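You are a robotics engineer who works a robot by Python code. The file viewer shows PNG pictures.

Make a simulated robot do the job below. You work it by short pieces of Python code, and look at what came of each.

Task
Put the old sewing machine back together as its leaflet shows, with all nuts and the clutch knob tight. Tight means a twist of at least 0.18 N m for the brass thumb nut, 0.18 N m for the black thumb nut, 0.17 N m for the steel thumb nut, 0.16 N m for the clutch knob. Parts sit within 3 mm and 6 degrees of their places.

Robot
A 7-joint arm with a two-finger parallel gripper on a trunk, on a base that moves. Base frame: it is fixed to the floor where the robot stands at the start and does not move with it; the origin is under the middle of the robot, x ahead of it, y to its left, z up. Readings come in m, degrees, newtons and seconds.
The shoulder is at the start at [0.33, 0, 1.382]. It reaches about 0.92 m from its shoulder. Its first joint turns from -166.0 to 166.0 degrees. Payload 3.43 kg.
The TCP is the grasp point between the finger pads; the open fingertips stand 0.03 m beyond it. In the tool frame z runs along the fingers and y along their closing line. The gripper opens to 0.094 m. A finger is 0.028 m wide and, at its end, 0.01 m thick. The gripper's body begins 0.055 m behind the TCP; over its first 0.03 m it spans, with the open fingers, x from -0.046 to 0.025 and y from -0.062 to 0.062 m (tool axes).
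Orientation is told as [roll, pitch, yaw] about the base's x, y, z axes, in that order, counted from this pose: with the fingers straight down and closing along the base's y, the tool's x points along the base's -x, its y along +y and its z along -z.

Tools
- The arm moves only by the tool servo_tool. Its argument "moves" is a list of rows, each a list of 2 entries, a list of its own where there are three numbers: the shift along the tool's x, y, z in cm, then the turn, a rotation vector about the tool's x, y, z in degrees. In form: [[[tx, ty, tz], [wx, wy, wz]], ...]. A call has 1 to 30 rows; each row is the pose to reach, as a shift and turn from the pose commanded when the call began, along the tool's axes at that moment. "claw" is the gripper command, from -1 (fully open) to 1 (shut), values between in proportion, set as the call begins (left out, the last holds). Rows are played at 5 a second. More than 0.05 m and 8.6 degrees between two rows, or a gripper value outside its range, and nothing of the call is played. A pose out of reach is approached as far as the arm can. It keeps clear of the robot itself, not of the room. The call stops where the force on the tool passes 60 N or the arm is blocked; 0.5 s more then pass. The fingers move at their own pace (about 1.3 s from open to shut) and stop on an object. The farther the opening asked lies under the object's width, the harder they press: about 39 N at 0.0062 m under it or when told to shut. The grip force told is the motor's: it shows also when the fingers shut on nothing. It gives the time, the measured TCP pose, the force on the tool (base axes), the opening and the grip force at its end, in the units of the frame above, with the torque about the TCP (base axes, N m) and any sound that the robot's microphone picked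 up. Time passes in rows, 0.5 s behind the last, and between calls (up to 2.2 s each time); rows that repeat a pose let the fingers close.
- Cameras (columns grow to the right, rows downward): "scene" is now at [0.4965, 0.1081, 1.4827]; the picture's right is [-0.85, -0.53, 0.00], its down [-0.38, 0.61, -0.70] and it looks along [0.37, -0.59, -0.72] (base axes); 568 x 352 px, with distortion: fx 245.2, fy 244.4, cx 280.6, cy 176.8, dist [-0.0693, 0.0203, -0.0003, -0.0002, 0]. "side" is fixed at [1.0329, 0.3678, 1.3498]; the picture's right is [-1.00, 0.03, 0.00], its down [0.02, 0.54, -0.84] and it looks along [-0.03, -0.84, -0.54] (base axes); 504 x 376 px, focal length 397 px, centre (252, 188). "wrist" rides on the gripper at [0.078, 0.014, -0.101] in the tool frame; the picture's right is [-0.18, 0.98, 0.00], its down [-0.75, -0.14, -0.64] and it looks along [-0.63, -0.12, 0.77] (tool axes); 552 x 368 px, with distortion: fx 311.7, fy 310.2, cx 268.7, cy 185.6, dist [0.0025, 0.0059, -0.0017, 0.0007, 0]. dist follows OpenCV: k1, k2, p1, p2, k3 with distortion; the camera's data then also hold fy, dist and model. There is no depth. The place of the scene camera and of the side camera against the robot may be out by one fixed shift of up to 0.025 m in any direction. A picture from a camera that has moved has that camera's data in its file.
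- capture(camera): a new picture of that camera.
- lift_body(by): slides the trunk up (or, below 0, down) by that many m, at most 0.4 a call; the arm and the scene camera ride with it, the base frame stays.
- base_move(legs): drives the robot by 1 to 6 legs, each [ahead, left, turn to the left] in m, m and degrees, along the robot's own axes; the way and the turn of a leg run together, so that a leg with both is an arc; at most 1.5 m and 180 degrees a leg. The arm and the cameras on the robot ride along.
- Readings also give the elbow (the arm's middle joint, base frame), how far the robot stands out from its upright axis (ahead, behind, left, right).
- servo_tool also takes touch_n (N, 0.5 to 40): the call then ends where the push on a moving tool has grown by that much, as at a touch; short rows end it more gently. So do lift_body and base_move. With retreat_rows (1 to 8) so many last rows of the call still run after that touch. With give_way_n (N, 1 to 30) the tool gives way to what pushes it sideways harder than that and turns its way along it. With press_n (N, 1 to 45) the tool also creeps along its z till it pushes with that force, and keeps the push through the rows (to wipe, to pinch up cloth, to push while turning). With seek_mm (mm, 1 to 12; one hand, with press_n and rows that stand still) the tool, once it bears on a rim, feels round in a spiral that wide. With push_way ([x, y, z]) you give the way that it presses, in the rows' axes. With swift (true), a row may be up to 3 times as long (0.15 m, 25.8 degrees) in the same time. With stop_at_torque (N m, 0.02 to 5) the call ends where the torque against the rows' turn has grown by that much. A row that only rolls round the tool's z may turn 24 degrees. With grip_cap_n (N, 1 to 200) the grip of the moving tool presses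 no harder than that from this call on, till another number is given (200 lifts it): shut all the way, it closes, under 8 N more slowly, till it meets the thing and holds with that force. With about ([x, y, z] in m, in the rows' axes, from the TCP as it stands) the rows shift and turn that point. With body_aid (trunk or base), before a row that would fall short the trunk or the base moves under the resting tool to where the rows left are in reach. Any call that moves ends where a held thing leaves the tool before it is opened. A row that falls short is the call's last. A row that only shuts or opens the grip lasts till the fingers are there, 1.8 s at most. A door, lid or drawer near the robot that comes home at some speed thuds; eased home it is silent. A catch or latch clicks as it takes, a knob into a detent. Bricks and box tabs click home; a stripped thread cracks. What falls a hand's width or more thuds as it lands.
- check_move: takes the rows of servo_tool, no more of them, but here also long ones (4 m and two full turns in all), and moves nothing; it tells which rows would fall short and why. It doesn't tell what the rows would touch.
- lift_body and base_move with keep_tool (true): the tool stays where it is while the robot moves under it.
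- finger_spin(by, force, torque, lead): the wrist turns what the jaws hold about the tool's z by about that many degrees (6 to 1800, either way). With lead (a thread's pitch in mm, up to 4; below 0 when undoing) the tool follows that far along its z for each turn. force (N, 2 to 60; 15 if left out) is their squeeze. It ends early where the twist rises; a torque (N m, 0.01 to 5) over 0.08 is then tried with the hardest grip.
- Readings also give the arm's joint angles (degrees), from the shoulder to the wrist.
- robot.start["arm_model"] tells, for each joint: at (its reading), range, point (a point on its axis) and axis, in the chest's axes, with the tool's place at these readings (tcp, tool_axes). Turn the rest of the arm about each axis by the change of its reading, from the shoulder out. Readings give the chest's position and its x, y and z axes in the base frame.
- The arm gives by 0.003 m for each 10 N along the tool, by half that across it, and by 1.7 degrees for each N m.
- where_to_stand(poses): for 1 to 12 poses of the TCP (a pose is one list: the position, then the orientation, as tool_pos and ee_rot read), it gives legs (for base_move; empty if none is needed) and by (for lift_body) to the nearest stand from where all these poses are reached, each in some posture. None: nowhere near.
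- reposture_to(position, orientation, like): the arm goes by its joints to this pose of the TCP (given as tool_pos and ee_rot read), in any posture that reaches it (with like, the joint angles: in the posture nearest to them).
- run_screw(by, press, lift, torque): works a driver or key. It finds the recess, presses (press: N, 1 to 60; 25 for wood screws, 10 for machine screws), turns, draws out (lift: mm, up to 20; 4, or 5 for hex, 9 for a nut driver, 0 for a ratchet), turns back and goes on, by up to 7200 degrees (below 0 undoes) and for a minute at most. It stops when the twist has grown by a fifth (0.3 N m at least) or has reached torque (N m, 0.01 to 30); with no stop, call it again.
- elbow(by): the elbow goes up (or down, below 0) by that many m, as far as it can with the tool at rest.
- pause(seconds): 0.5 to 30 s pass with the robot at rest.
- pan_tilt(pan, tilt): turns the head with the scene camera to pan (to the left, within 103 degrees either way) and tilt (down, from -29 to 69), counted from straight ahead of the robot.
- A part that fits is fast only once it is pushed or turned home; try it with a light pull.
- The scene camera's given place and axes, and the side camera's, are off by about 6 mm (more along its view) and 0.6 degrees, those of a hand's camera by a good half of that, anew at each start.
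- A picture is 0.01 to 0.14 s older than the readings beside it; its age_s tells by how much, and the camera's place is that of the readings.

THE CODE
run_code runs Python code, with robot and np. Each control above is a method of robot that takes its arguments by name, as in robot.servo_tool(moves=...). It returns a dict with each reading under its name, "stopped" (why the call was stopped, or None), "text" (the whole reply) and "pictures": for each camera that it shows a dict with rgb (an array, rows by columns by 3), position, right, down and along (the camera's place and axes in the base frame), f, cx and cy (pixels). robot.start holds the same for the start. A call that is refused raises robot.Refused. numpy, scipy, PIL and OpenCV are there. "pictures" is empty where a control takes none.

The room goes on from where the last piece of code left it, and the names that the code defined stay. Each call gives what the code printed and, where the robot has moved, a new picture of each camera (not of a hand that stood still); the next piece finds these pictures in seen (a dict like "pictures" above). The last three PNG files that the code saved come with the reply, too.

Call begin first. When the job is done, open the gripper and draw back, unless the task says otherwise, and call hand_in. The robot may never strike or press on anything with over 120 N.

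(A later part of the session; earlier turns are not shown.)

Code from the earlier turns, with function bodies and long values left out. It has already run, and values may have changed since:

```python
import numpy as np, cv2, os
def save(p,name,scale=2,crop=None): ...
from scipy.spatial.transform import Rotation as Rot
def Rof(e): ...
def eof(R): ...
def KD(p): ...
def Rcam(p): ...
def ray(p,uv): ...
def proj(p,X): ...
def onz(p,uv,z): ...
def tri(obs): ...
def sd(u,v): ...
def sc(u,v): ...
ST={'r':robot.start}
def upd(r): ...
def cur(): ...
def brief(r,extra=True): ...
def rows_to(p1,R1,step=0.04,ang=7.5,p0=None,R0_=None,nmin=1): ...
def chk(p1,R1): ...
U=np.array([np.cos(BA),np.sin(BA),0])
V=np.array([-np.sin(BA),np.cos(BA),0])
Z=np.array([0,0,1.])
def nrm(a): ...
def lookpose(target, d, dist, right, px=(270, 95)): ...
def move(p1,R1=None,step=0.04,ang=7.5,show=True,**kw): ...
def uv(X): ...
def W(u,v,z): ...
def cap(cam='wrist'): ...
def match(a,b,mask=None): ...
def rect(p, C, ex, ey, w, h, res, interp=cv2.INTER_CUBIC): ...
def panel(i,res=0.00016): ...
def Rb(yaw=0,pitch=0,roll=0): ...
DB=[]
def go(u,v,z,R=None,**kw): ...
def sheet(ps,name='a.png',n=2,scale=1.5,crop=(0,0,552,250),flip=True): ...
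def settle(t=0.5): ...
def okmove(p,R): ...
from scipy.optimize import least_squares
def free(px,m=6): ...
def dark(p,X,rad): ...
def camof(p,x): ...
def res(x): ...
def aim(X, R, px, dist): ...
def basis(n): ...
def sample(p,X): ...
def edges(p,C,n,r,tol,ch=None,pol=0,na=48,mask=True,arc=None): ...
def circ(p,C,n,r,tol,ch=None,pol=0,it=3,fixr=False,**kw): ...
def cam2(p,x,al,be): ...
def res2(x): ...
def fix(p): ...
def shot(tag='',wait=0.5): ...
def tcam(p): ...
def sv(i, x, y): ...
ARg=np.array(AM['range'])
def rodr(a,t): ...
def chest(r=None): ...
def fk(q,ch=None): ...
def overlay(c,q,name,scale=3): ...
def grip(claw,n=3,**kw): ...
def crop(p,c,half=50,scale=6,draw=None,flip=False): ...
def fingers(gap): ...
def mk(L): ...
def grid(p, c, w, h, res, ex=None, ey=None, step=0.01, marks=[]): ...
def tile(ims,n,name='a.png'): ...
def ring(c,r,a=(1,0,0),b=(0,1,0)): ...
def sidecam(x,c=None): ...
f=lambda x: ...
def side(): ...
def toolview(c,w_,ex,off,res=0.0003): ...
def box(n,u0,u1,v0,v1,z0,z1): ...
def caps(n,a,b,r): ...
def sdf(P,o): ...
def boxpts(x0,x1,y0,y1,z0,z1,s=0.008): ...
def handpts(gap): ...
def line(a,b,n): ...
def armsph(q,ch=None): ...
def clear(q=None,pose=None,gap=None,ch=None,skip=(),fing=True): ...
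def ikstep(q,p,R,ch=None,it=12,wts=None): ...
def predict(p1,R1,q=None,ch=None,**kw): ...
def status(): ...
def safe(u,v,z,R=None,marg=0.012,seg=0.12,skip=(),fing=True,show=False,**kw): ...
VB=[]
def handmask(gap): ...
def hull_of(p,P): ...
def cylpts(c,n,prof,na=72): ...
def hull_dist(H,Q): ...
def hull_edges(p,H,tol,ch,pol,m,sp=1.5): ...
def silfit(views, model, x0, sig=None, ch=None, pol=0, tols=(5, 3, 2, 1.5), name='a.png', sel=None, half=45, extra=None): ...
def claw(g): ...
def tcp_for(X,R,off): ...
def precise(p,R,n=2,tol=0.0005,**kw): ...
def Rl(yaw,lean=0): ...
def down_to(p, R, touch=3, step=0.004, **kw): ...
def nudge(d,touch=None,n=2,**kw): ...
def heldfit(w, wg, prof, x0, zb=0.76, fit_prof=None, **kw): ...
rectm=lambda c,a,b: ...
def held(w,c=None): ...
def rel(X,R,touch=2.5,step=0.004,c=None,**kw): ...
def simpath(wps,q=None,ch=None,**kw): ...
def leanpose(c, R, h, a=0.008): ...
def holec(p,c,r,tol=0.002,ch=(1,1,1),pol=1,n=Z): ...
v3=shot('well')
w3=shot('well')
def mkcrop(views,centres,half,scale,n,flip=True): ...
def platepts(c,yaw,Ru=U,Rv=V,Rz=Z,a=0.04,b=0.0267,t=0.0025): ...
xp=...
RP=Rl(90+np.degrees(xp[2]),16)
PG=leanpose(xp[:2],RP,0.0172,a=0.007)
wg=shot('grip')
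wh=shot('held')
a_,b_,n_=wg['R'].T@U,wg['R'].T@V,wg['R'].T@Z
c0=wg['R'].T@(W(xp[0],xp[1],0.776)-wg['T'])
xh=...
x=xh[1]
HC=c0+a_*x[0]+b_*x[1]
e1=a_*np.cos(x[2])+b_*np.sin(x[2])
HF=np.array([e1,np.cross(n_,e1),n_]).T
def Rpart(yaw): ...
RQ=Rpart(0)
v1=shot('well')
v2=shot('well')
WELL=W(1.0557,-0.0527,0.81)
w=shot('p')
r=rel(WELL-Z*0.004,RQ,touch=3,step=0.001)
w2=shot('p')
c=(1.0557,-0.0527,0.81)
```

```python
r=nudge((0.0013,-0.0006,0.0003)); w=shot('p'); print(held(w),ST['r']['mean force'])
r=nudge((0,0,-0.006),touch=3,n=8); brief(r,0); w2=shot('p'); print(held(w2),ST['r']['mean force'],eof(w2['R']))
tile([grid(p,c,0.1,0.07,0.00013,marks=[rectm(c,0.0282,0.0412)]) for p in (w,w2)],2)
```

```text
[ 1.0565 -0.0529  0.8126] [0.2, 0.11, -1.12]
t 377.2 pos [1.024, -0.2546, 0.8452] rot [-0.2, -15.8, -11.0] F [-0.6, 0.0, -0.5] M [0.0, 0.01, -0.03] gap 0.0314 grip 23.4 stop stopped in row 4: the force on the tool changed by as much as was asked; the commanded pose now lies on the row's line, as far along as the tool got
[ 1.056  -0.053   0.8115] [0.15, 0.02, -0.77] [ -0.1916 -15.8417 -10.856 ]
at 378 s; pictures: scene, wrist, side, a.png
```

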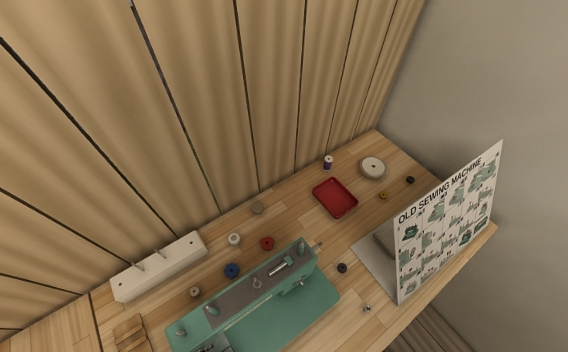

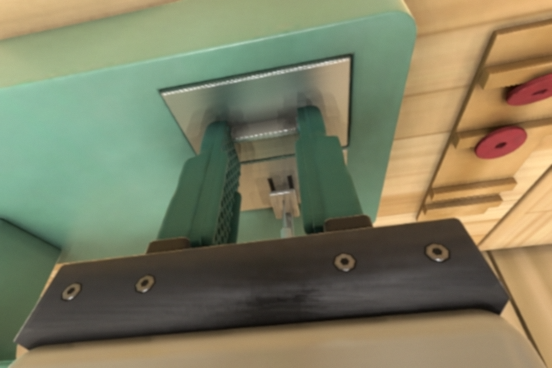

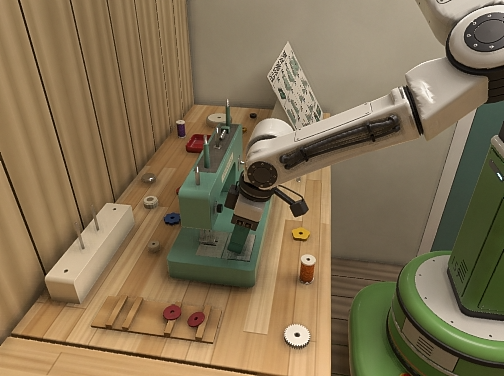

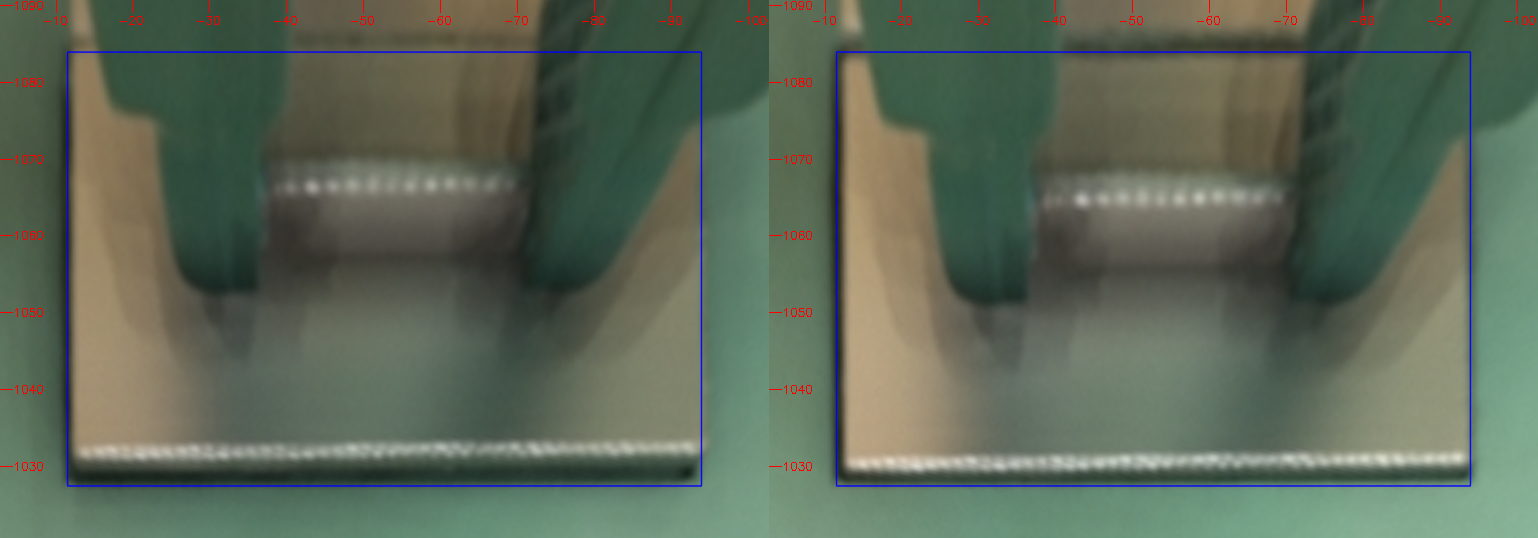

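```python
r=grip(claw(0.042),n=5); brief(r); w=shot('rel')
r=nudge((0,0,0.02),n=6); r=nudge((-0.015,0,0.03),n=4); w2=shot('rel')
safe(1.0,-0.05,0.86,Rl(0,40),marg=0.005,claw=-1); w4=shot('well')
safe(1.0,0.02,0.93,Rl(-40,15)); safe(1.045,0.035,0.88,Rl(-85,20),show=True,marg=0.008); w3=shot('well')
tile([grid(p,c,0.11,0.08,0.00014,marks=[]) for p in (w,w2,w4,w3)],2)
```

```text
t 379.3 pos [1.0252, -0.2555, 0.843] rot [-0.2, -15.8, -10.9] F [0.0, 0.9, 0.4] M [-0.03, -0.01, 0.0] gap 0.0425 grip 0.1 stop None
   q [-117.9, 65.6, 127.1, 101.4, -54.6, -47.0, -0.8] elbow [0.6985, -0.1545, 1.2088]
   | mean force: [0.11, 0.08, -0.26]
   | joints allow a turn about the tool's z of: [210.0, -210.0]
NO [1.   0.02 0.93] would fall short: row 1, 2, 3 (row 1: joint 3 at its end (1 is at the shoulder); short by 0.008 m and 4.0 degrees; another posture of the arm reaches the last pose; with body_aid the robot looks for a place from which the rows are in reach)
Traceback (most recent call last):
  File "code62", line 5, in <module>
    safe(1.0,0.02,0.93,Rl(-40,15)); safe(1.045,0.035,0.88,Rl(-85,20),show=True,marg=0.008); w3=shot('well')
    ~~~~^^^^^^^^^^^^^^^^^^^^^^^^^^
  File "code30", line 58, in safe
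    if not okmove(p1,R1): raise RuntimeError('reach')
                          ^^^^^^^^^^^^^^^^^^^^^^^^^^^
RuntimeError: reach
at 384 s; pictures: scene, wrist, side
```

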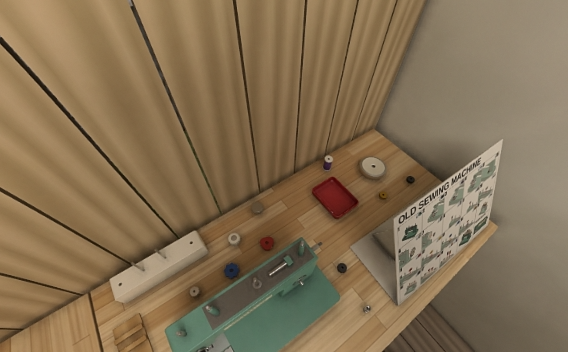

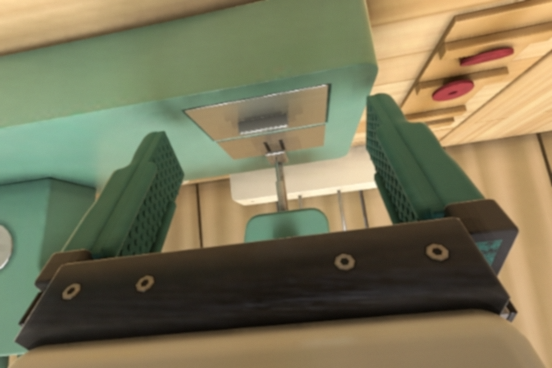

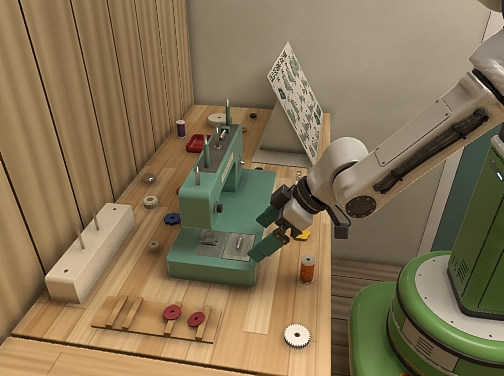

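```python
status()
tile([grid(p,c,0.11,0.08,0.00014,marks=[]) for p in (w,w2,w4)]+[cv2.resize(crop(w4,(260,120),90,5,flip=True)[130:785],(786,571))],2)
```

```text
uv [ 0.9988 -0.0478  0.8596] rot [ -0.1 -39.9   0.2] q [-124.4, 77.2, 147.0, 100.8, -68.8, -0.4, 13.7] elb [ 0.6603 -0.016   1.2743] gap 0.0939 F [-1.0, -0.9, 0.3] clr [(0.0182, 'fing', 'bed'), (0.0658, 'cam', 'spool'), (0.0733, 'body', 'spool')]
at 384 s; pictures: a.png
```

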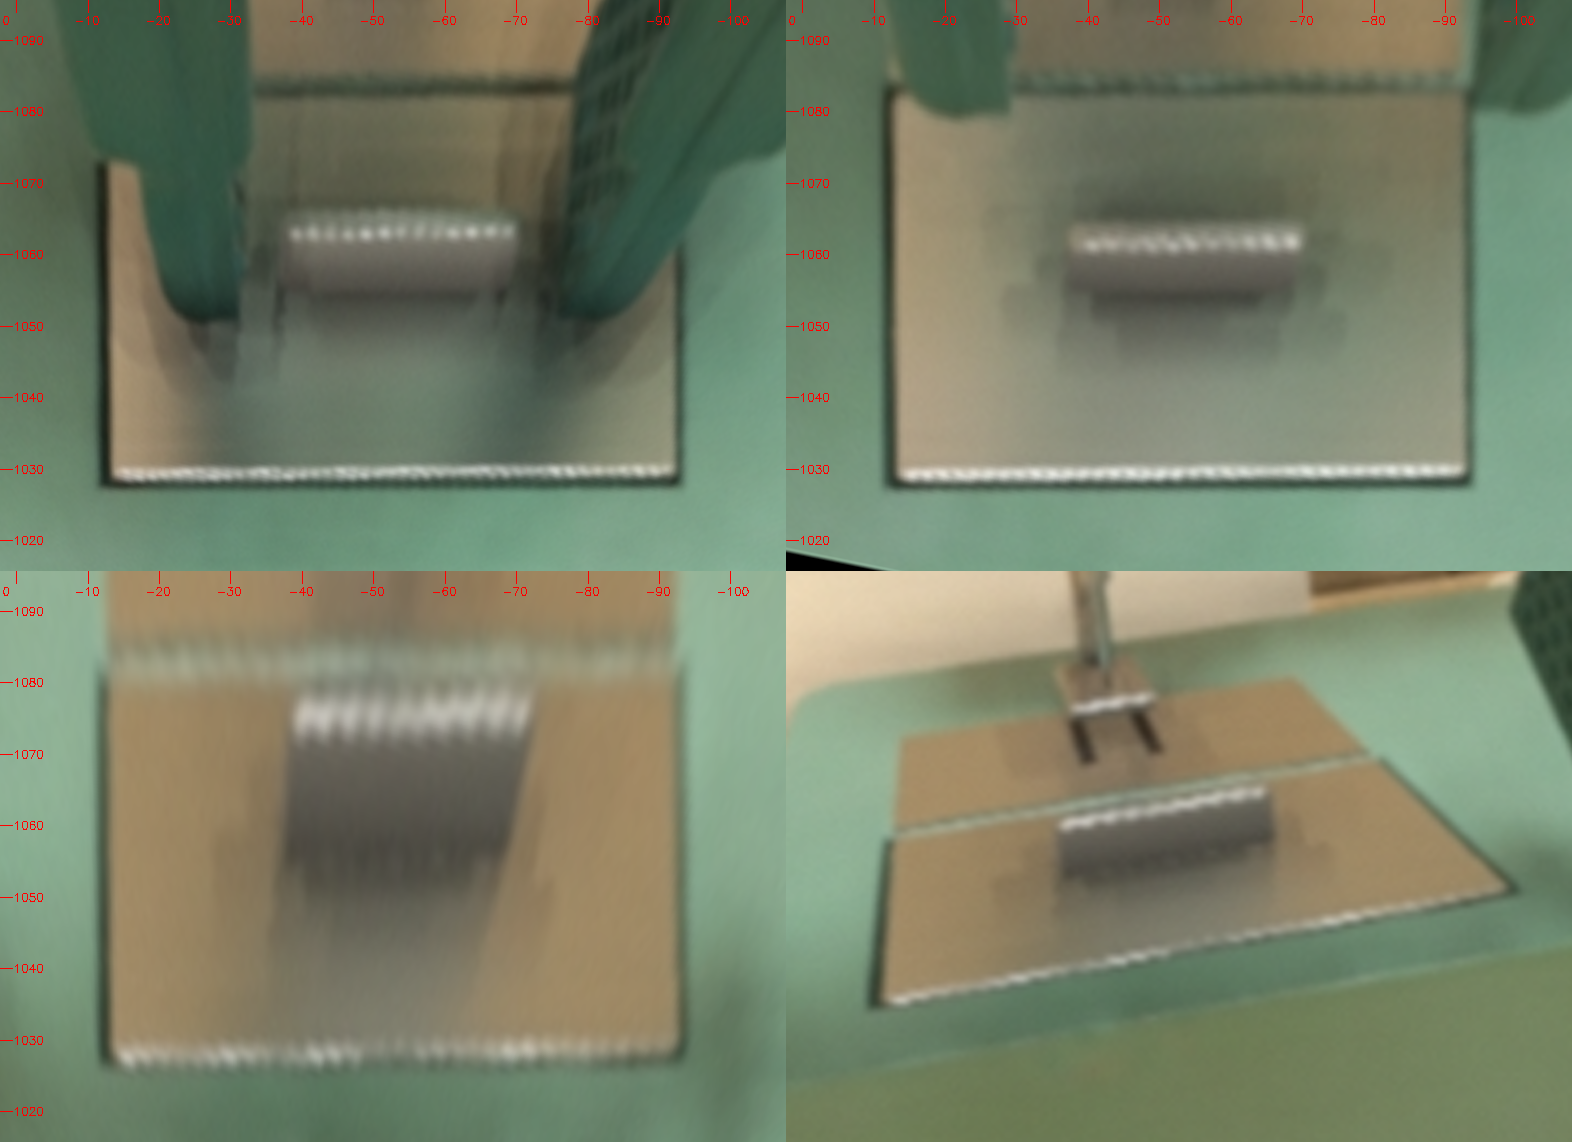

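```python
def iksols(p,R,ch=None,n=60,seed=0,**kw):
    rng=np.random.default_rng(seed); out=[]
    for i in range(n):
        q,e=ikstep(rng.uniform(ARg[:,0]*0.8,ARg[:,1]*0.8),p,R,ch,it=60)
        if e<3e-4:
            m=np.minimum(q-ARg[:,0],ARg[:,1]-q).min(); out.append((clear(q,ch=ch,**kw)[0],round(m),np.round(q),uv(fk(q,ch)[2][3])))
    return sorted(out,key=lambda a:(-min(a[0][0],0.04),-a[1]))
for tgt in [(W(1.01,-0.05,0.89),Rl(0,30)),(W(1.02,-0.05,0.93),Rl(0,16)),(W(1.0,-0.1,0.95),Rl(0,10))]:
    print(okmove(*tgt),predict(*tgt))
```

```text
True (array([-132.769 ,   72.0834,  132.5303,  109.1722,  -61.0983,  -29.9115,   11.6262]), np.float64(4.951708672758567e-06), (0.047, 'fing', 'bed'))
True (array([-125.2906,   74.6202,  123.6147,  115.265 ,  -59.6024,  -52.3189,   -0.5453]), np.float64(7.094770534405363e-07), (0.0406, 'fing', 'bed'))
True (array([-127.7224,   71.8767,  122.2655,  125.5259,  -54.343 ,  -66.6568,   -7.5736]), np.float64(7.336638323665461e-05), (0.0406, 'fing', 'bed'))
at 384 s; pictures: scene, wrist, side
```

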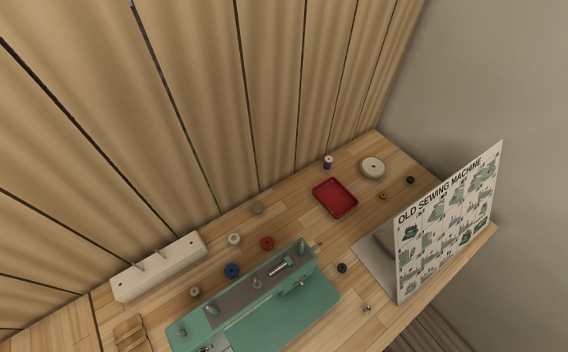

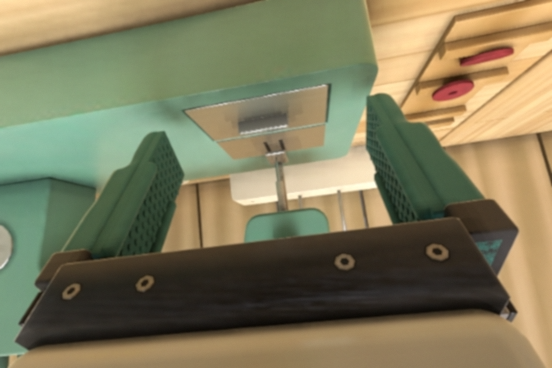

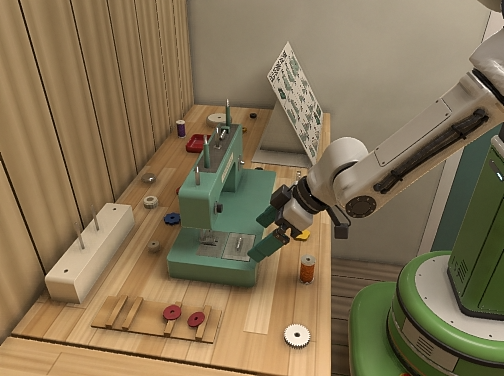

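```python
safe(1.01,-0.05,0.89,Rl(0,30)); safe(1.02,-0.05,0.93,Rl(0,16)); safe(1.0,-0.12,1.0,Rl(0,0),show=True)
RD=np.array([Z,-V,U]).T; PD=W(1.065,-0.298,0.867)
def chat(u,v,z=None,head=0):
    cp,cR=chest(); return (W(u,v,cp[2] if z is None else z),Rot.from_euler('z',-11.06+head,degrees=True).as_matrix())
for cu,cv in [(0.8436,-0.3216),(0.68,-0.32)]:
    ch=chat(cu,cv); q=np.array(ST['r']['joint angles'])
    print(cu,cv)
    for wp in [(W(cu+0.13,-0.25,1.02),Rl(-90)),(W(0.98,-0.28,1.02),Rl(-180)),(W(0.99,-0.29,0.96),Rl(-180,-45)),(W(1.0,-0.298,0.90),RD),(PD,RD)]:
        q,e,wst=predict(*wp,q,ch,gap=0.04); print('  ',np.round(q),round(e,4),wst,uv(fk(q,ch)[2][3]))
```

```text
uv [ 0.998  -0.1177  1.    ] rot [ 0.3 -0.2 -0. ] q [-114.8, 82.1, 119.8, 130.4, -63.4, -73.2, -21.6] elb [0.7182 0.0279 1.3149] gap 0.0939 F [-0.6, -0.1, -0.4] clr [(0.0924, 'fing', 'arm'), (0.0945, 'body', 'postL'), (0.1311, 'neck', 'postL')]
0.8436 -0.3216
   [-87.  88. 130. 147. -54. -72.  22.] 0.0132 (0.0888, 'fing', 'arm') [0.8916 0.0466 1.3485]
   [-58.  99. 139. 147. -49. -59.  80.] 0.0279 (0.0878, 'fing', 'column') [ 1.0607 -0.0202  1.4161]
   [-123.   74.  147.  147.   23.  -56.  114.] 0.162 (-0.0003, 'fing', 'arm') [ 0.6725 -0.0171  1.2522]
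   [-164.   58.  147.  110.   -5.   38.  172.] 0.1818 (0.0149, 'fing', 'arm') [ 0.5639 -0.2201  1.1583]
   [-164.   48.  147.  102.   -5.   35.  172.] 0.1805 (-0.0026, 'fing', 'arm') [ 0.6054 -0.232   1.1106]
0.68 -0.32
   [-87.  88. 130. 147. -54. -72.  21.] 0.0142 (0.177, 'fing', 'spool') [0.7299 0.0478 1.347 ]
   [-54. 103. 130. 124. -78. -50. 111.] 0.0 (0.1094, 'cam', 'postR') [ 0.918  -0.0391  1.4422]
   [-64.  80. 139. 140.   4. -75.  76.] 0.0 (0.0819, 'fing', 'arm') [ 0.8575 -0.0063  1.288 ]
   [-98.  51. 147. 118.  85. -68.  67.] 0.1632 (0.0165, 'fing', 'column') [ 0.6623 -0.0496  1.1271]
   [-91.  43. 147. 104.  83. -61.  63.] 0.0382 (-0.0139, 'fing', 'arm') [ 0.6966 -0.0906  1.0898]
at 388 s; pictures: scene, wrist, side
```

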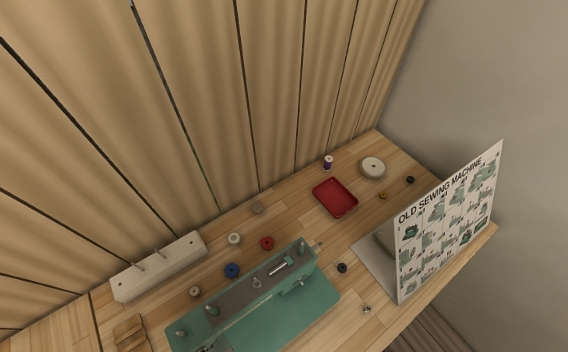

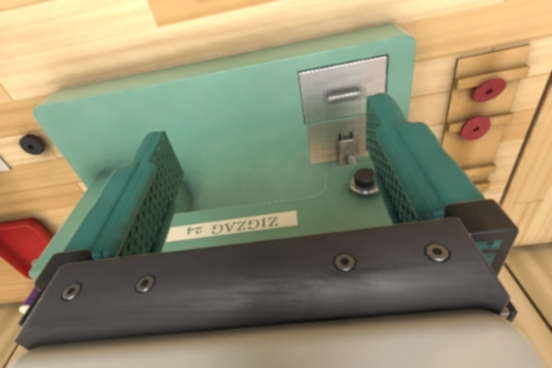

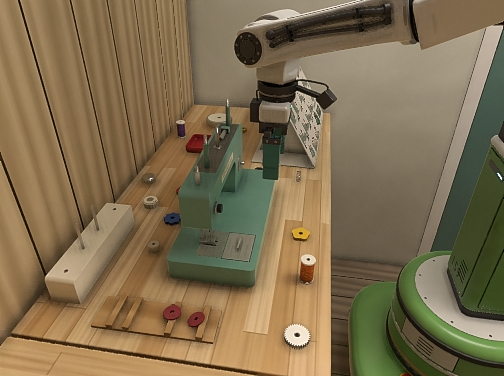

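```python
def ikstep(q,p,R,ch=None,it=12,wts=None):
    q=np.array(q,float)
    for _ in range(it):
        t,Rq,pts,ax=fk(q,ch); e=np.r_[p-t,Rot.from_matrix(R@Rq.T).as_rotvec()*0.3]
        if np.linalg.norm(e)<2e-4: break
        J=np.vstack([np.cross(ax,t-pts).T,ax.T*0.3]); fr=np.ones(7)
        for k in range(3):
            Jf=J*fr; dq=Jf.T@np.linalg.solve(Jf@Jf.T+1e-4*np.eye(6),e)
            bad=((q>=ARg[:,1]-1e-6)&(dq>0))|((q<=ARg[:,0]+1e-6)&(dq<0))
            if not bad.any(): break
            fr[bad]=0
        dq*=min(1,0.3/(abs(dq).max()+1e-9)); q=np.clip(q+np.degrees(dq),ARg[:,0],ARg[:,1])
    return q,np.linalg.norm(e)
q0=np.array(ST['r']['joint angles'])
for cu,cv,cz in [(0.55,-0.32,1.389),(0.45,-0.32,1.25),(0.55,-0.45,1.3),(0.55,-0.15,1.3)]:
    ch=chat(cu,cv,cz); q=q0.copy()
    print(cu,cv,cz)
    for wp in [(W(0.95,-0.28,1.05),Rl(0)),(W(0.95,-0.28,1.05),Rl(-90)),(W(0.98,-0.28,1.02),Rl(-180)),(W(0.99,-0.29,0.96),Rl(-180,-45)),(W(1.0,-0.298,0.90),RD),(PD,RD)]:
        q,e,wst=predict(*wp,q,ch,gap=0.04); print('  ',np.round(q),round(e,4),wst,uv(fk(q,ch)[2][3]))
```

```text
0.55 -0.32 1.389
   [-63.  71.  96. 108. -70. -90. -46.] 0.0 (0.1543, 'fing', 'column') [ 0.7411 -0.0241  1.267 ]
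   [-61.  80. 103. 108. -76. -81.  41.] 0.0001 (0.1374, 'fing', 'column') [ 0.7578 -0.0188  1.3175]
   [-56.  83. 110.  99. -80. -72. 134.] 0.0001 (0.1095, 'cam', 'postR') [ 0.7857 -0.0364  1.3344]
   [-68.  70. 119. 120. -12. -60. 102.] 0.0 (0.0819, 'fing', 'arm') [ 0.709  -0.0159  1.2434]
   [-87.  41. 138. 103.  77. -52.  68.] 0.0001 (0.064, 'fing', 'shaftD') [ 0.5852 -0.1012  1.0893]
   [-76.  34. 124.  87.  82. -46.  61.] 0.0001 (0.008, 'fing', 'arm') [ 0.6272 -0.1447  1.0693]
0.45 -0.32 1.25
   [-51.  87.  86.  90. -87. -94. -39.] 0.0 (0.1543, 'fing', 'column') [ 0.7105 -0.0538  1.2339]
   [-51.  88.  87.  90. -88. -93.  51.] 0.0001 (0.1374, 'fing', 'column') [ 0.7104 -0.0535  1.2393]
   [-48.  87.  90.  83. -87. -90. 145.] 0.0001 (0.1094, 'cam', 'postR') [ 0.7255 -0.0697  1.2294]
   [-61.  77.  97. 113. -37. -63. 117.] 0.0 (0.0819, 'fing', 'arm') [ 0.6566 -0.0218  1.164 ]
   [-77.  45. 111. 113.  46. -44.  94.] 0.0001 (0.0639, 'fing', 'shaftD') [ 0.5395 -0.0831  0.9765]
   [-65.  41. 100.  97.  51. -38.  88.] 0.0 (0.008, 'fing', 'arm') [ 0.5853 -0.1188  0.967 ]
0.55 -0.45 1.3
   [-76.  86.  94. 104. -85. -88. -28.] 0.0 (0.1543, 'fing', 'column') [ 0.6741 -0.0995  1.2718]
   [-76.  88.  95. 104. -87. -85.  61.] 0.0001 (0.1374, 'fing', 'column') [ 0.6754 -0.0992  1.2839]
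   [-72.  87.  99.  98. -86. -82. 153.] 0.0001 (0.1094, 'cam', 'postR') [ 0.7016 -0.1101  1.2761]
   [-91.  71. 105. 119. -37. -50. 138.] 0.0 (0.0819, 'fing', 'arm') [ 0.5778 -0.1019  1.1691]
   [-125.   34.  120.  107.   14.    1.  137.] 0.0 (0.0639, 'fing', 'shaftD') [ 0.4668 -0.2739  0.9821]
   [-108.   27.  105.   94.   19.    5.  135.] 0.0001 (0.008, 'fing', 'column') [ 0.535  -0.2872  0.965 ]
0.55 -0.15 1.3
   [ -37.   73.   83.  108.  -76. -101.  -69.] 0.0 (0.1543, 'fing', 'column') [0.8589 0.0326 1.1992]
   [-37.  80.  88. 107. -81. -95.  20.] 0.0001 (0.1374, 'fing', 'column') [0.8648 0.0383 1.2341]
   [-35.  82.  94. 101. -81. -87. 114.] 0.0001 (0.1094, 'cam', 'postR') [0.8714 0.0311 1.2466]
   [-34.  79. 109. 123. -25. -85.  81.] 0.0 (0.0819, 'fing', 'arm') [0.8691 0.0239 1.2174]
   [ -23.   65.  133.  112.   35. -107.   64.] 0.0 (0.0639, 'fing', 'shaftD') [ 0.8601 -0.0463  1.1214]
   [-21.  63. 130.  97.  34. -95.  59.] 0.0 (0.008, 'fing', 'arm') [ 0.859  -0.0605  1.1121]
at 388 s; pictures: none, as the robot has not moved
```

```python
VS=[]
safe(1.03,-0.25,0.93,Rl(0,15),show=True); VS.append(shot('shaftD'))
safe(1.04,-0.285,0.90,Rl(0,25),show=True); VS.append(shot('shaftD'))
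safe(1.035,-0.36,0.92,Rl(10,20),show=True); VS.append(shot('shaftD'))
tile([crop(p,proj(p,W(1.095,-0.298,0.867)),40,6,flip=True) for p in VS]+[crop(p,proj(p,W(1.132,-0.365,0.91)),40,6,flip=True) for p in (VS[2],VB[4],DB[1])],3)
```

```text
uv [ 1.0334 -0.25    0.9287] rot [ -0.3 -15.1   0.1] q [-113.0, 62.2, 133.6, 137.5, -30.6, -74.1, -39.1] elb [ 0.7456 -0.0171  1.1886] gap 0.0939 F [-0.8, 0.1, -0.7] clr [(0.0483, 'fing', 'arm'), (0.0612, 'body', 'arm'), (0.1032, 'neck', 'column')]
uv [ 1.0389 -0.2856  0.9002] rot [  0.2 -24.9  -0.1] q [-117.4, 57.4, 143.8, 137.4, -13.2, -67.5, -42.6] elb [ 0.7278 -0.0488  1.1591] gap 0.0939 F [-0.8, -0.9, 0.1] clr [(0.0387, 'fing', 'arm'), (0.0521, 'body', 'column'), (0.0939, 'neck', 'column')]
uv [ 1.0331 -0.3606  0.922 ] rot [  0.3 -20.   10.3] q [-113.5, 43.2, 146.9, 142.1, -5.8, -91.7, -54.5] elb [ 0.7705 -0.1019  1.0922] gap 0.0939 F [0.6, -0.5, -0.2] clr [(0.0518, 'fing', 'shaftD'), (0.0646, 'body', 'column'), (0.0953, 'neck', 'leaflet')]
at 393 s; pictures: scene, wrist, side, a.png
```

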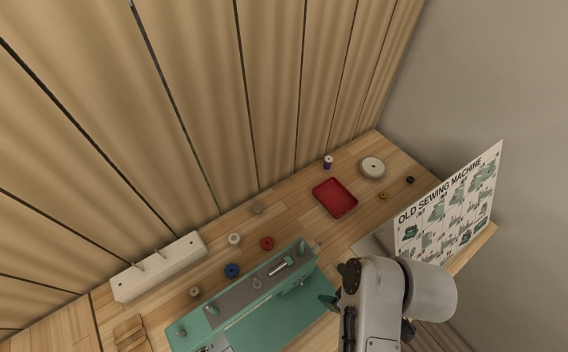

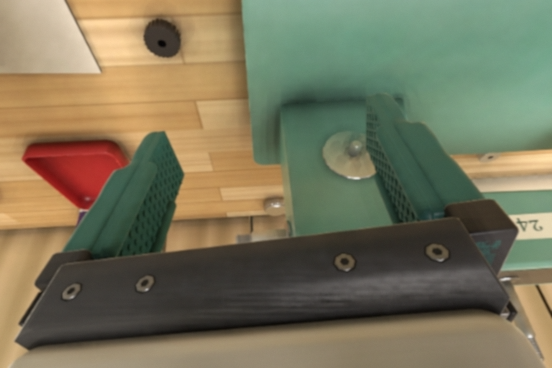

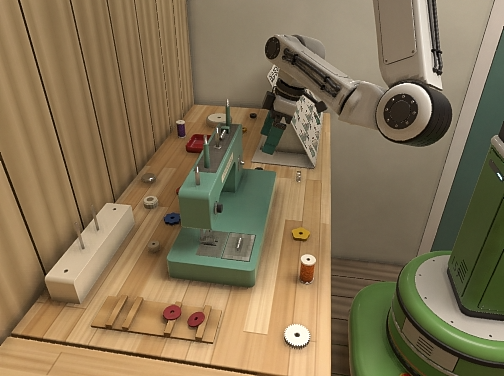

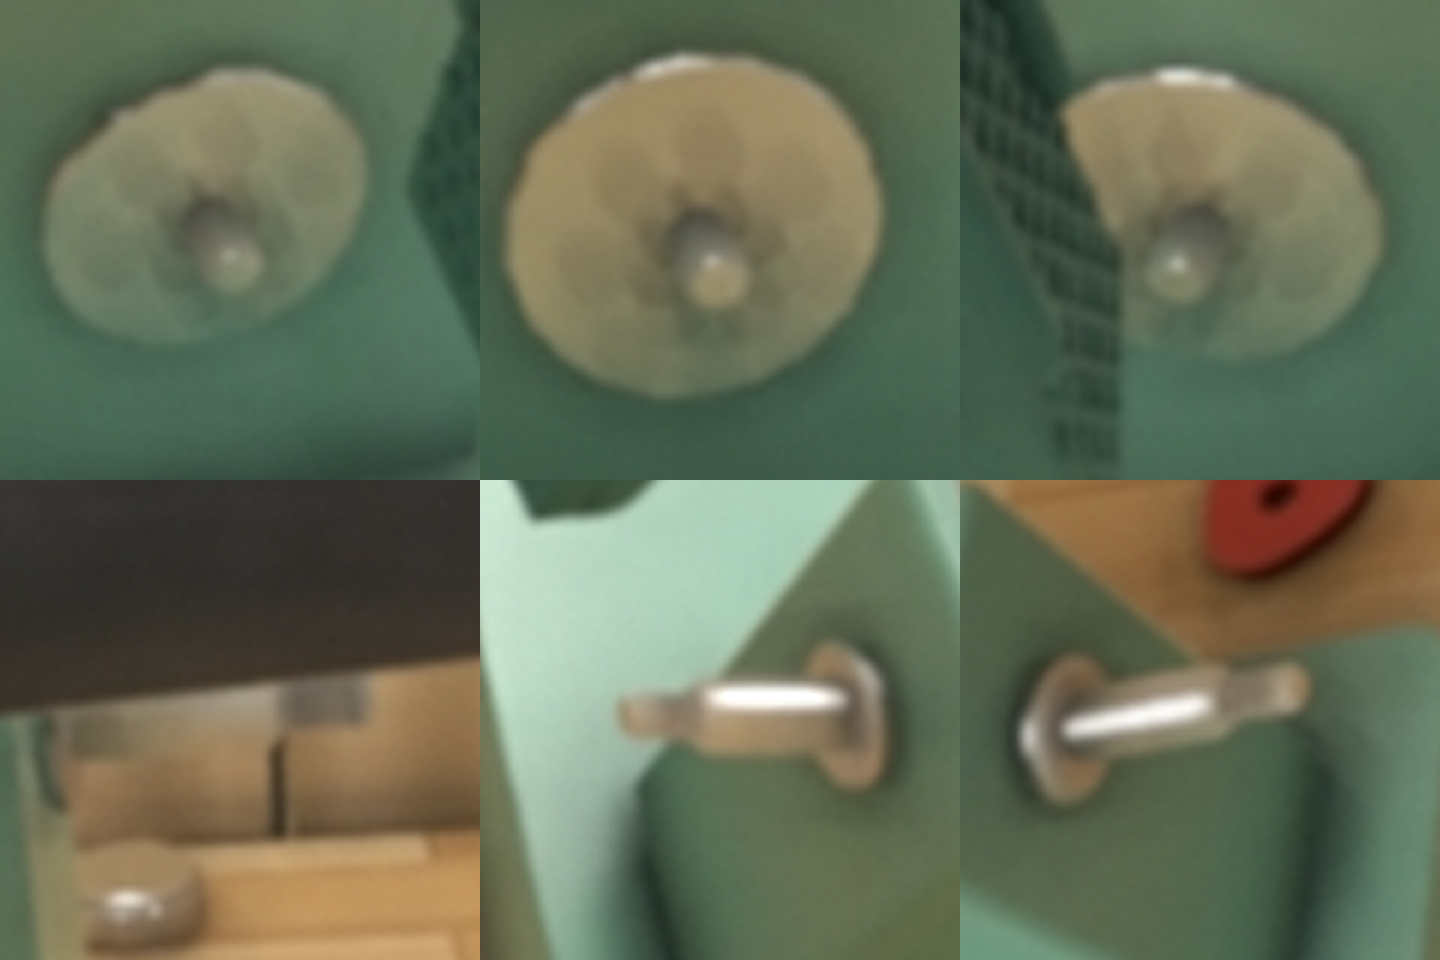

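```python
vs=mkcrop(VS,[proj(p,W(1.095,-0.298,0.867)) for p in VS],40,6,3)
X,e=tri([vs(0,236,272),vs(1,719,281),vs(2,1175,277)]); print('tip',uv(X),e)
obs=[]
for p in VS[:2]:
    o=circ(p,W(1.102,-0.298,0.867),U,0.02,0.003,mask=True); print(uv(o[0]),o[1:]); obs.append((p,proj(p,o[0])))
print(uv(tri(obs)[0]))
safe(1.04,-0.3,0.98,Rl(0,10)); safe(1.08,-0.25,1.10,Rl(0,0)); safe(1.22,-0.24,1.10,Rl(0,0),show=True)
for y in (0,-90,-180,90):
    R=Rl(y); print(y,simpath([(W(1.28,-0.226,1.08),Rl(y/2)),(W(1.3,-0.226,1.05),R),(W(1.3195,-0.226,0.9),R),(W(1.3195,-0.226,0.793),R)],skip=('bench',),gap=0.048))
```

```text
tip [ 1.0901 -0.2965  0.8649] [0.6099 1.0242 0.4183]
[ 1.102  -0.2966  0.8646] (np.float64(0.020509978887714768), np.float64(0.1870987208778967), 48)
[ 1.102  -0.2968  0.8639] (np.float64(0.02077405301106311), np.float64(0.1266916611916873), 48)
[ 1.1038 -0.2972  0.863 ]
uv [ 1.2202 -0.2397  1.0989] rot [0.2 0.1 0.1] q [-70.5, 74.3, 90.8, 113.9, -75.3, -95.7, -42.6] elb [0.9956 0.0046 1.2811] gap 0.0939 F [-0.4, 0.8, 0.1] clr [(0.0897, 'fing', 'postR'), (0.1068, 'fore2', 'wall'), (0.1068, 'wrist', 'wall')]
0 (array([-53.,  53.,  99.,  59., -60., -65., -16.]), np.float64(0.0), (0.015, 'fore1', 'postL'))
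-90 (array([-51.,  56., 106.,  59., -66., -61.,  71.]), np.float64(0.0001), (0.0216, 'fore2', 'wall'))
-180 (array([-50.,  59., 110.,  58., -71., -58., 160.]), np.float64(0.0001), (-0.0115, 'cam', 'wall'))
90 (array([ -54.,   47.,   90.,   60.,  -51.,  -70., -103.]), np.float64(0.0), (-0.0049, 'fore1', 'postL'))
at 398 s; pictures: scene, wrist, side
```

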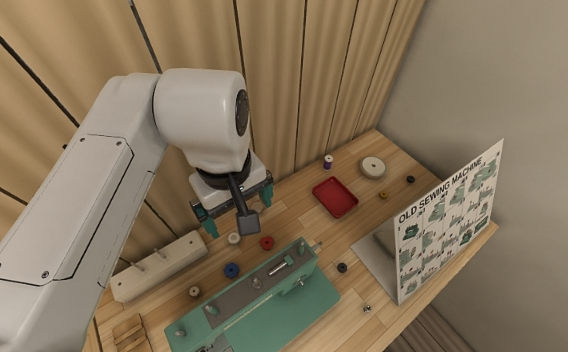

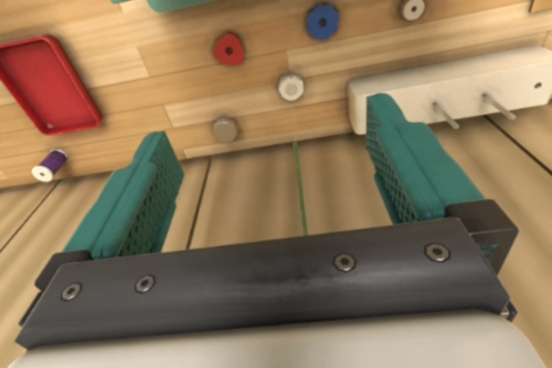

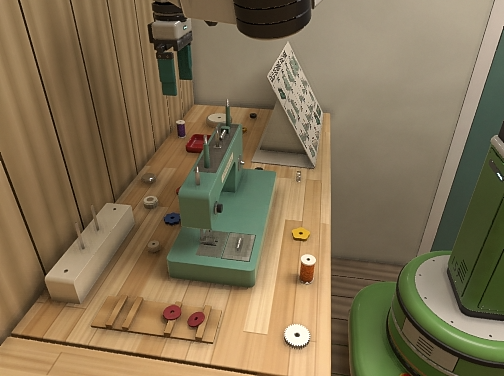

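```python
def nullscan(q,ch=None,sgn=1,n=40,**kw):
    p,R=fk(q,ch)[:2]; out=[]; q=np.array(q,float); prev=None
    for i in range(n):
        t,Rq,pts,ax=fk(q,ch); J=np.vstack([np.cross(ax,t-pts).T,ax.T*0.3]); nv=np.linalg.svd(J)[2][-1]
        if prev is None:
            dz=(np.cross(ax[:3],pts[3]-pts[:3]).T@nv[:3])[2]; nv=nv*np.sign(dz)*sgn
        elif nv@prev<0: nv=-nv
        prev=nv; q=q+nv*6
        if (q<ARg[:,0]).any() or (q>ARg[:,1]).any(): break
        q,e=ikstep(q,p,R,ch); out.append((q.copy(),uv(fk(q,ch)[2][3]),clear(q,ch=ch,**kw)))
    return out
def showscan(o,k=3):
    for q,el,c in o[::k]: print(np.round(q),el,[x for x in c if x[1] not in('fing',)][:2])
safe(1.27,-0.226,1.04,Rl(0),claw=claw(0.05),show=True)
q,e,wst=simpath([(W(1.3195,-0.226,0.9),Rl(0)),(W(1.3195,-0.226,0.793),Rl(0))]); showscan(nullscan(q,gap=0.05))
```

```text
uv [ 1.2709 -0.2247  1.0396] rot [-0.3  0.  -0.1] q [-66.9, 70.4, 93.8, 100.5, -70.3, -89.8, -34.0] elb [ 1.0145 -0.0132  1.2564] gap 0.0588 F [-0.2, -0.2, -0.6] clr [(0.0636, 'fore2', 'wall'), (0.0636, 'wrist', 'wall'), (0.1001, 'body', 'wall')]
[-51.  54. 103.  59. -62. -63. -17.] [ 1.0572 -0.1137  1.1608] [(0.0216, 'fore1', 'postL'), (0.0304, 'fore2', 'postL')]
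[-48.  60. 113.  58. -73. -56. -20.] [ 1.0785 -0.1099  1.1872] [(0.0288, 'fore2', 'wall'), (0.0288, 'wrist', 'wall')]
[-45.  66. 124.  57. -84. -49. -21.] [ 1.0998 -0.1127  1.2122] [(0.0272, 'fore2', 'wall'), (0.0272, 'wrist', 'wall')]
[-40.  70. 134.  57. -96. -43. -21.] [ 1.1198 -0.121   1.2346] [(0.0272, 'fore2', 'wall'), (0.0272, 'wrist', 'wall')]
[ -36.   74.  144.   58. -108.  -36.  -20.] [ 1.1377 -0.1332  1.2538] [(0.029, 'fore2', 'wall'), (0.029, 'wrist', 'wall')]
at 400 s; pictures: scene, wrist, side
```

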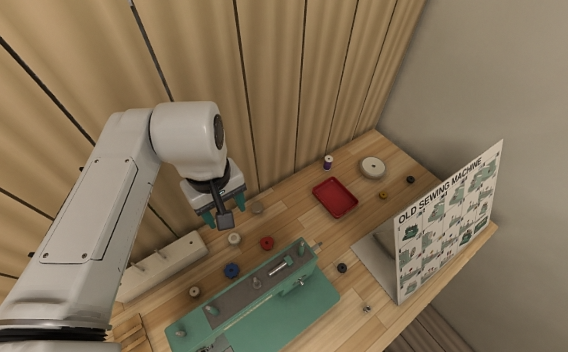

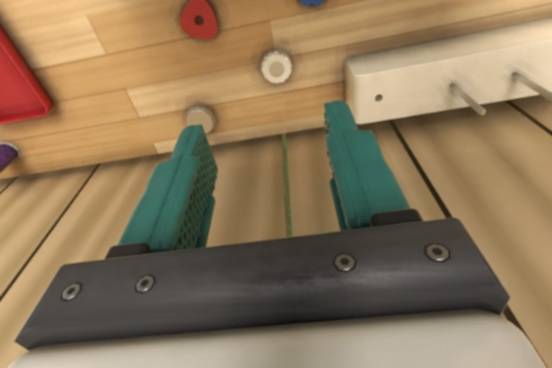

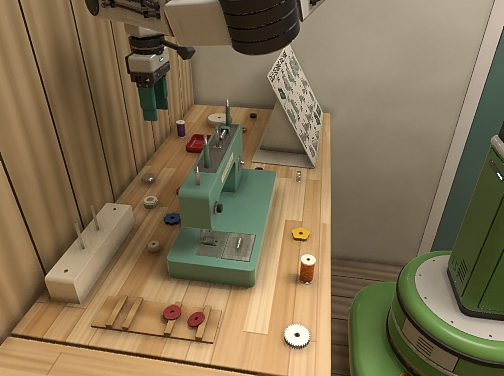

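```python
r=upd(robot.elbow(by=0.05)); brief(r)
VC=[]
safe(1.285,-0.226,0.90,Rl(0,10),show=True); VC.append(shot('dial'))
safe(1.31,-0.226,0.85,Rl(0,0),show=True); VC.append(shot('dial'))
safe(1.3195,-0.226,0.82,Rl(0,0),show=True); VC.append(shot('dial'))
xd=silfit(VC,lambda x:cylpts(W(x[0],x[1],0.76),Z,[(x[2],0),(x[2],x[3]-0.003),(x[2]-0.002,x[3])]),[1.3195,-0.226,0.017,0.016],tols=(6,4,2,1.5),half=50)
```

```text
t 400.7 pos [1.2046, -0.4638, 1.04] rot [0.0, -0.1, -11.1] F [-0.1, 0.5, -0.1] M [-0.03, -0.02, 0.03] gap 0.05 grip 0.1 stop None
   q [-65.3, 78.5, 101.1, 100.1, -76.6, -81.2, -36.7] elbow [1.0073, -0.203, 1.3043]
uv [ 1.2866 -0.2259  0.8996] rot [  0.1 -10.1  -0.1] q [-65.6, 66.2, 110.1, 91.4, -58.1, -64.1, -36.3] elb [ 1.0134 -0.0323  1.2248] gap 0.05 F [-0.5, -0.6, -0.3] clr [(0.0226, 'cam', 'postC'), (0.0709, 'fing', 'cover'), (0.0819, 'fore2', 'wall')]
uv [ 1.3086 -0.2271  0.8499] rot [-0.1  0.   0.2] q [-55.8, 61.5, 107.1, 71.4, -66.4, -66.6, -25.0] elb [ 1.0535 -0.073   1.2028] gap 0.05 F [0.7, -0.3, -0.4] clr [(0.0338, 'fore2', 'wall'), (0.0338, 'wrist', 'wall'), (0.0392, 'cam', 'arm')]
uv [ 1.3203 -0.2263  0.8205] rot [ 0.   0.1 -0. ] q [-52.2, 59.3, 106.8, 63.3, -67.4, -63.3, -20.9] elb [ 1.0634 -0.095   1.188 ] gap 0.05 F [0.5, 0.9, 0.6] clr [(0.0259, 'fore2', 'wall'), (0.0259, 'wrist', 'wall'), (0.0305, 'fing', 'bench')]
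fit [ 1.3253 -0.2268  0.0186  0.0063] med px 0.58 [97, 116, 134]
at 405 s; pictures: scene, wrist, side, a.png
```

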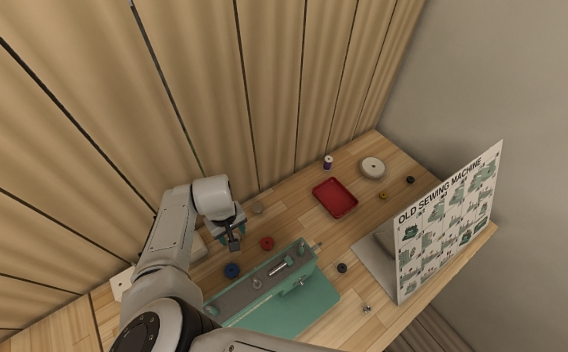

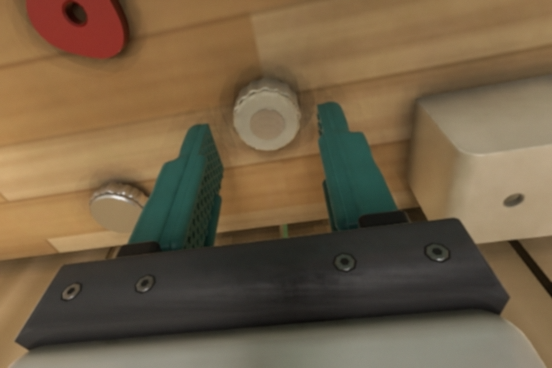

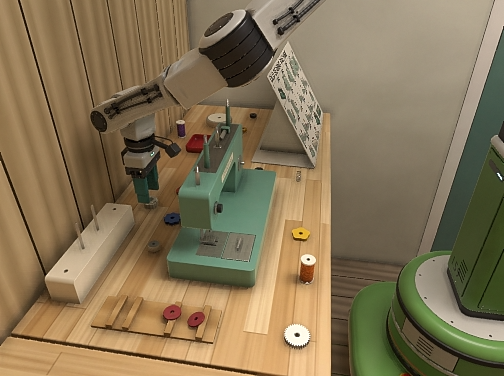

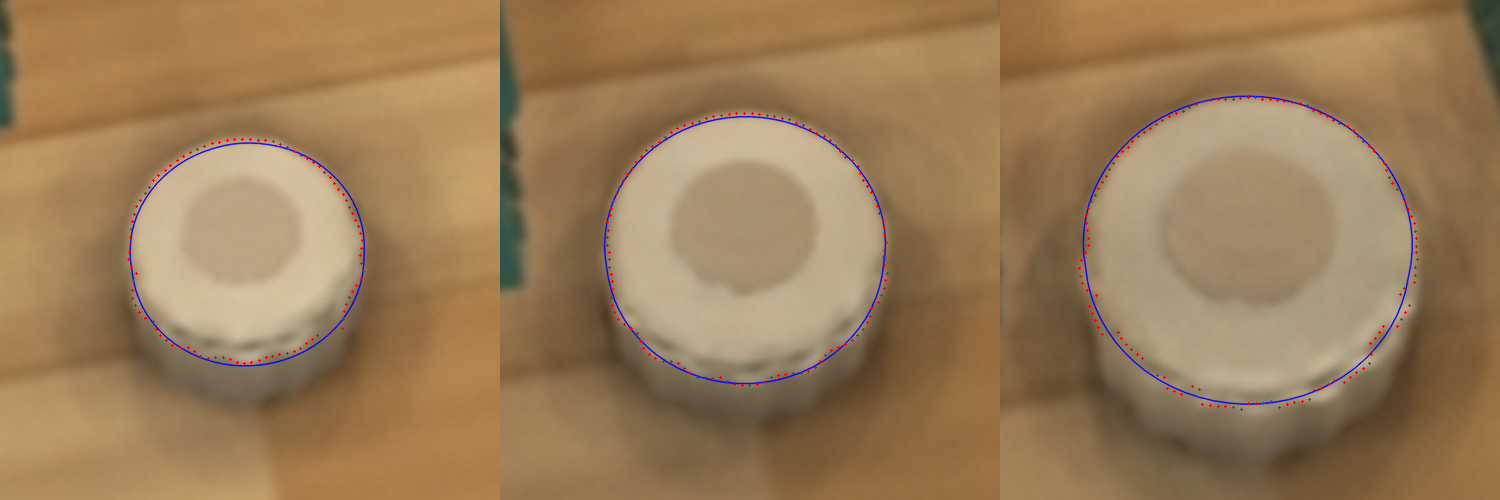

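```python
def disc3(views,c,r,n=Z,tol=0.002,ch=None,pol=0,show=True,mask=False,**kw):
    # centre of a circle from several views, height and radius free
    C=W(*c)
    for it in range(3):
        Es=[]
        for p in views:
            E,wt,a,b=edges(p,C,n,r,tol,ch,pol,mask=mask,**kw); Es.append([ray(p,q) for q in proj(p,E)])
        def f(x):
            out=[]
            for E in Es:
                o=np.array([e[0] for e in E]);d=np.array([e[1] for e in E]); t=((x[:3]/1000-o)@n)/(d@n); out.append((np.linalg.norm(o+d*t[:,None]-x[:3]/1000,axis=1)*1000-x[3])*0.15/t.mean())
            return np.concatenate(out)
        s_=least_squares(f,np.r_[C,r]*1000,loss='soft_l1',f_scale=0.2); C=s_.x[:3]/1000; r=s_.x[3]/1000; tol=max(0.0012,tol*0.7)
    if show: print('disc',uv(C),round(r,4),'med',round(np.median(abs(s_.fun)),2))
    return uv(C),r
cd,rd=disc3(VC+[VB[0],VB[1]],(1.3195,-0.2265,0.776),0.009,ch=(0,1,1),pol=1,tol=0.003)
cd2,rd2=disc3(VC,cd,rd,ch=(0,1,1),pol=1)
tile([crop(p,proj(p,W(*cd)),50,5,[(cylpts(W(cd[0],cd[1],0.76),Z,[(0.018,0)]),(255,0,0)),(cylpts(W(*cd),Z,[(rd,0)]),(255,0,0))],flip=True) for p in VC],3)
```

```text
disc [ 1.3198 -0.2255  0.7763] 0.0091 med 0.15
disc [ 1.3219 -0.2259  0.7727] 0.0093 med 0.23
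at 405 s; pictures: a.png
```

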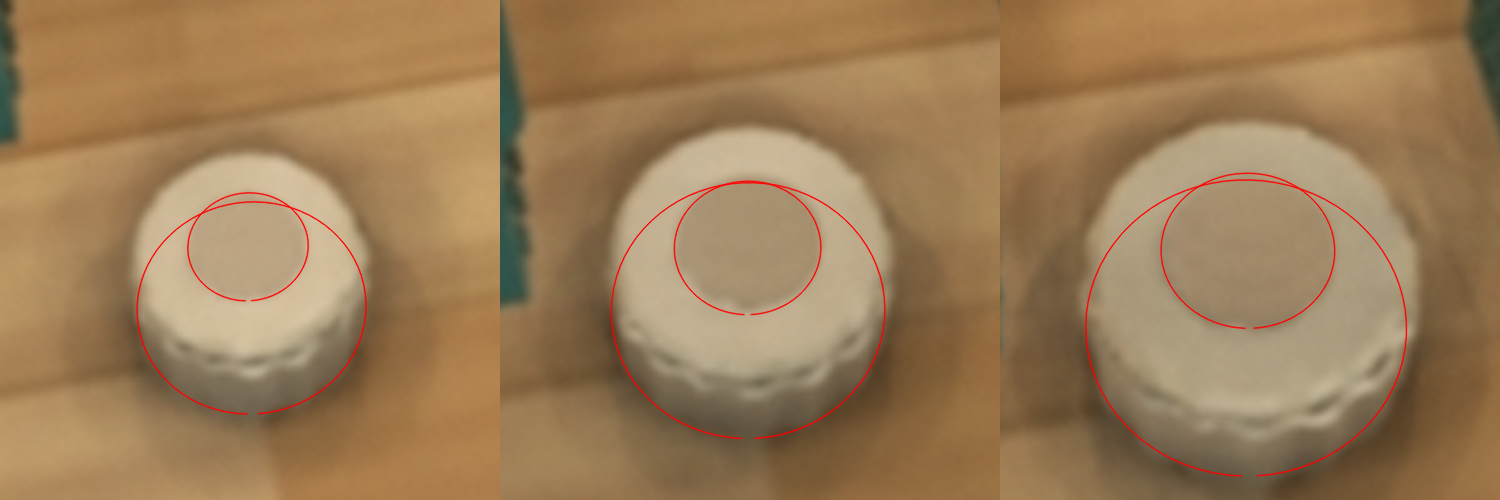

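```python
R=Rl(0); PG=W(cd[0],cd[1],0.7925)
r=down_to(PG+Z*0.01,R,step=0.006); w=shot('p')
r=down_to(PG,R); brief(r,0); w=shot('p'); print(uv(w['T']),eof(w['R']))
r=grip(1,n=6,grip_cap_n=30); brief(r,0); wg=shot('grip'); print(uv(wg['T']),eof(wg['R'])); cg=holec(wg,cd,0.009,ch=(0,1,1))
r=nudge((-0.01,0,0.04),n=6); wh=shot('held')
HC=wg['R'].T@(W(cg[0],cg[1],0.76)-wg['T']); HN=wg['R'].T@Z; print(HC,HN)
tile([crop(tcam(p),(262,140),55,6,[(cylpts(HC,HN,[(0.018,0)]),(255,0,0)),(cylpts(HC,HN,[(0.009,0.0163)]),(255,0,0))],flip=True) for p in (wg,wh)],2)
```

```text
t 407.9 pos [1.2522, -0.4763, 0.7919] rot [0.1, 0.0, -10.9] F [0.7, -0.6, 0.0] M [-0.01, -0.04, -0.04] gap 0.05 grip 0.0 stop None
[ 1.3204 -0.2265  0.7926] [  0.0725  -0.0464 -10.906 ]
t 410.6 pos [1.253, -0.476, 0.7932] rot [0.0, -0.1, -11.2] F [-0.3, 0.8, 1.3] M [0.0, 0.0, -0.02] gap 0.0346 grip 26.2 stop None
[ 1.3211 -0.2261  0.7928] [  0.077    0.0072 -11.2234]
  hole [ 1.3202 -0.226   0.7763] 0.0086 0.29 47
[ 0.0009 -0.      0.0328] [ 0.0001  0.0013 -1.    ]
at 413 s; pictures: scene, wrist, side, a.png
```

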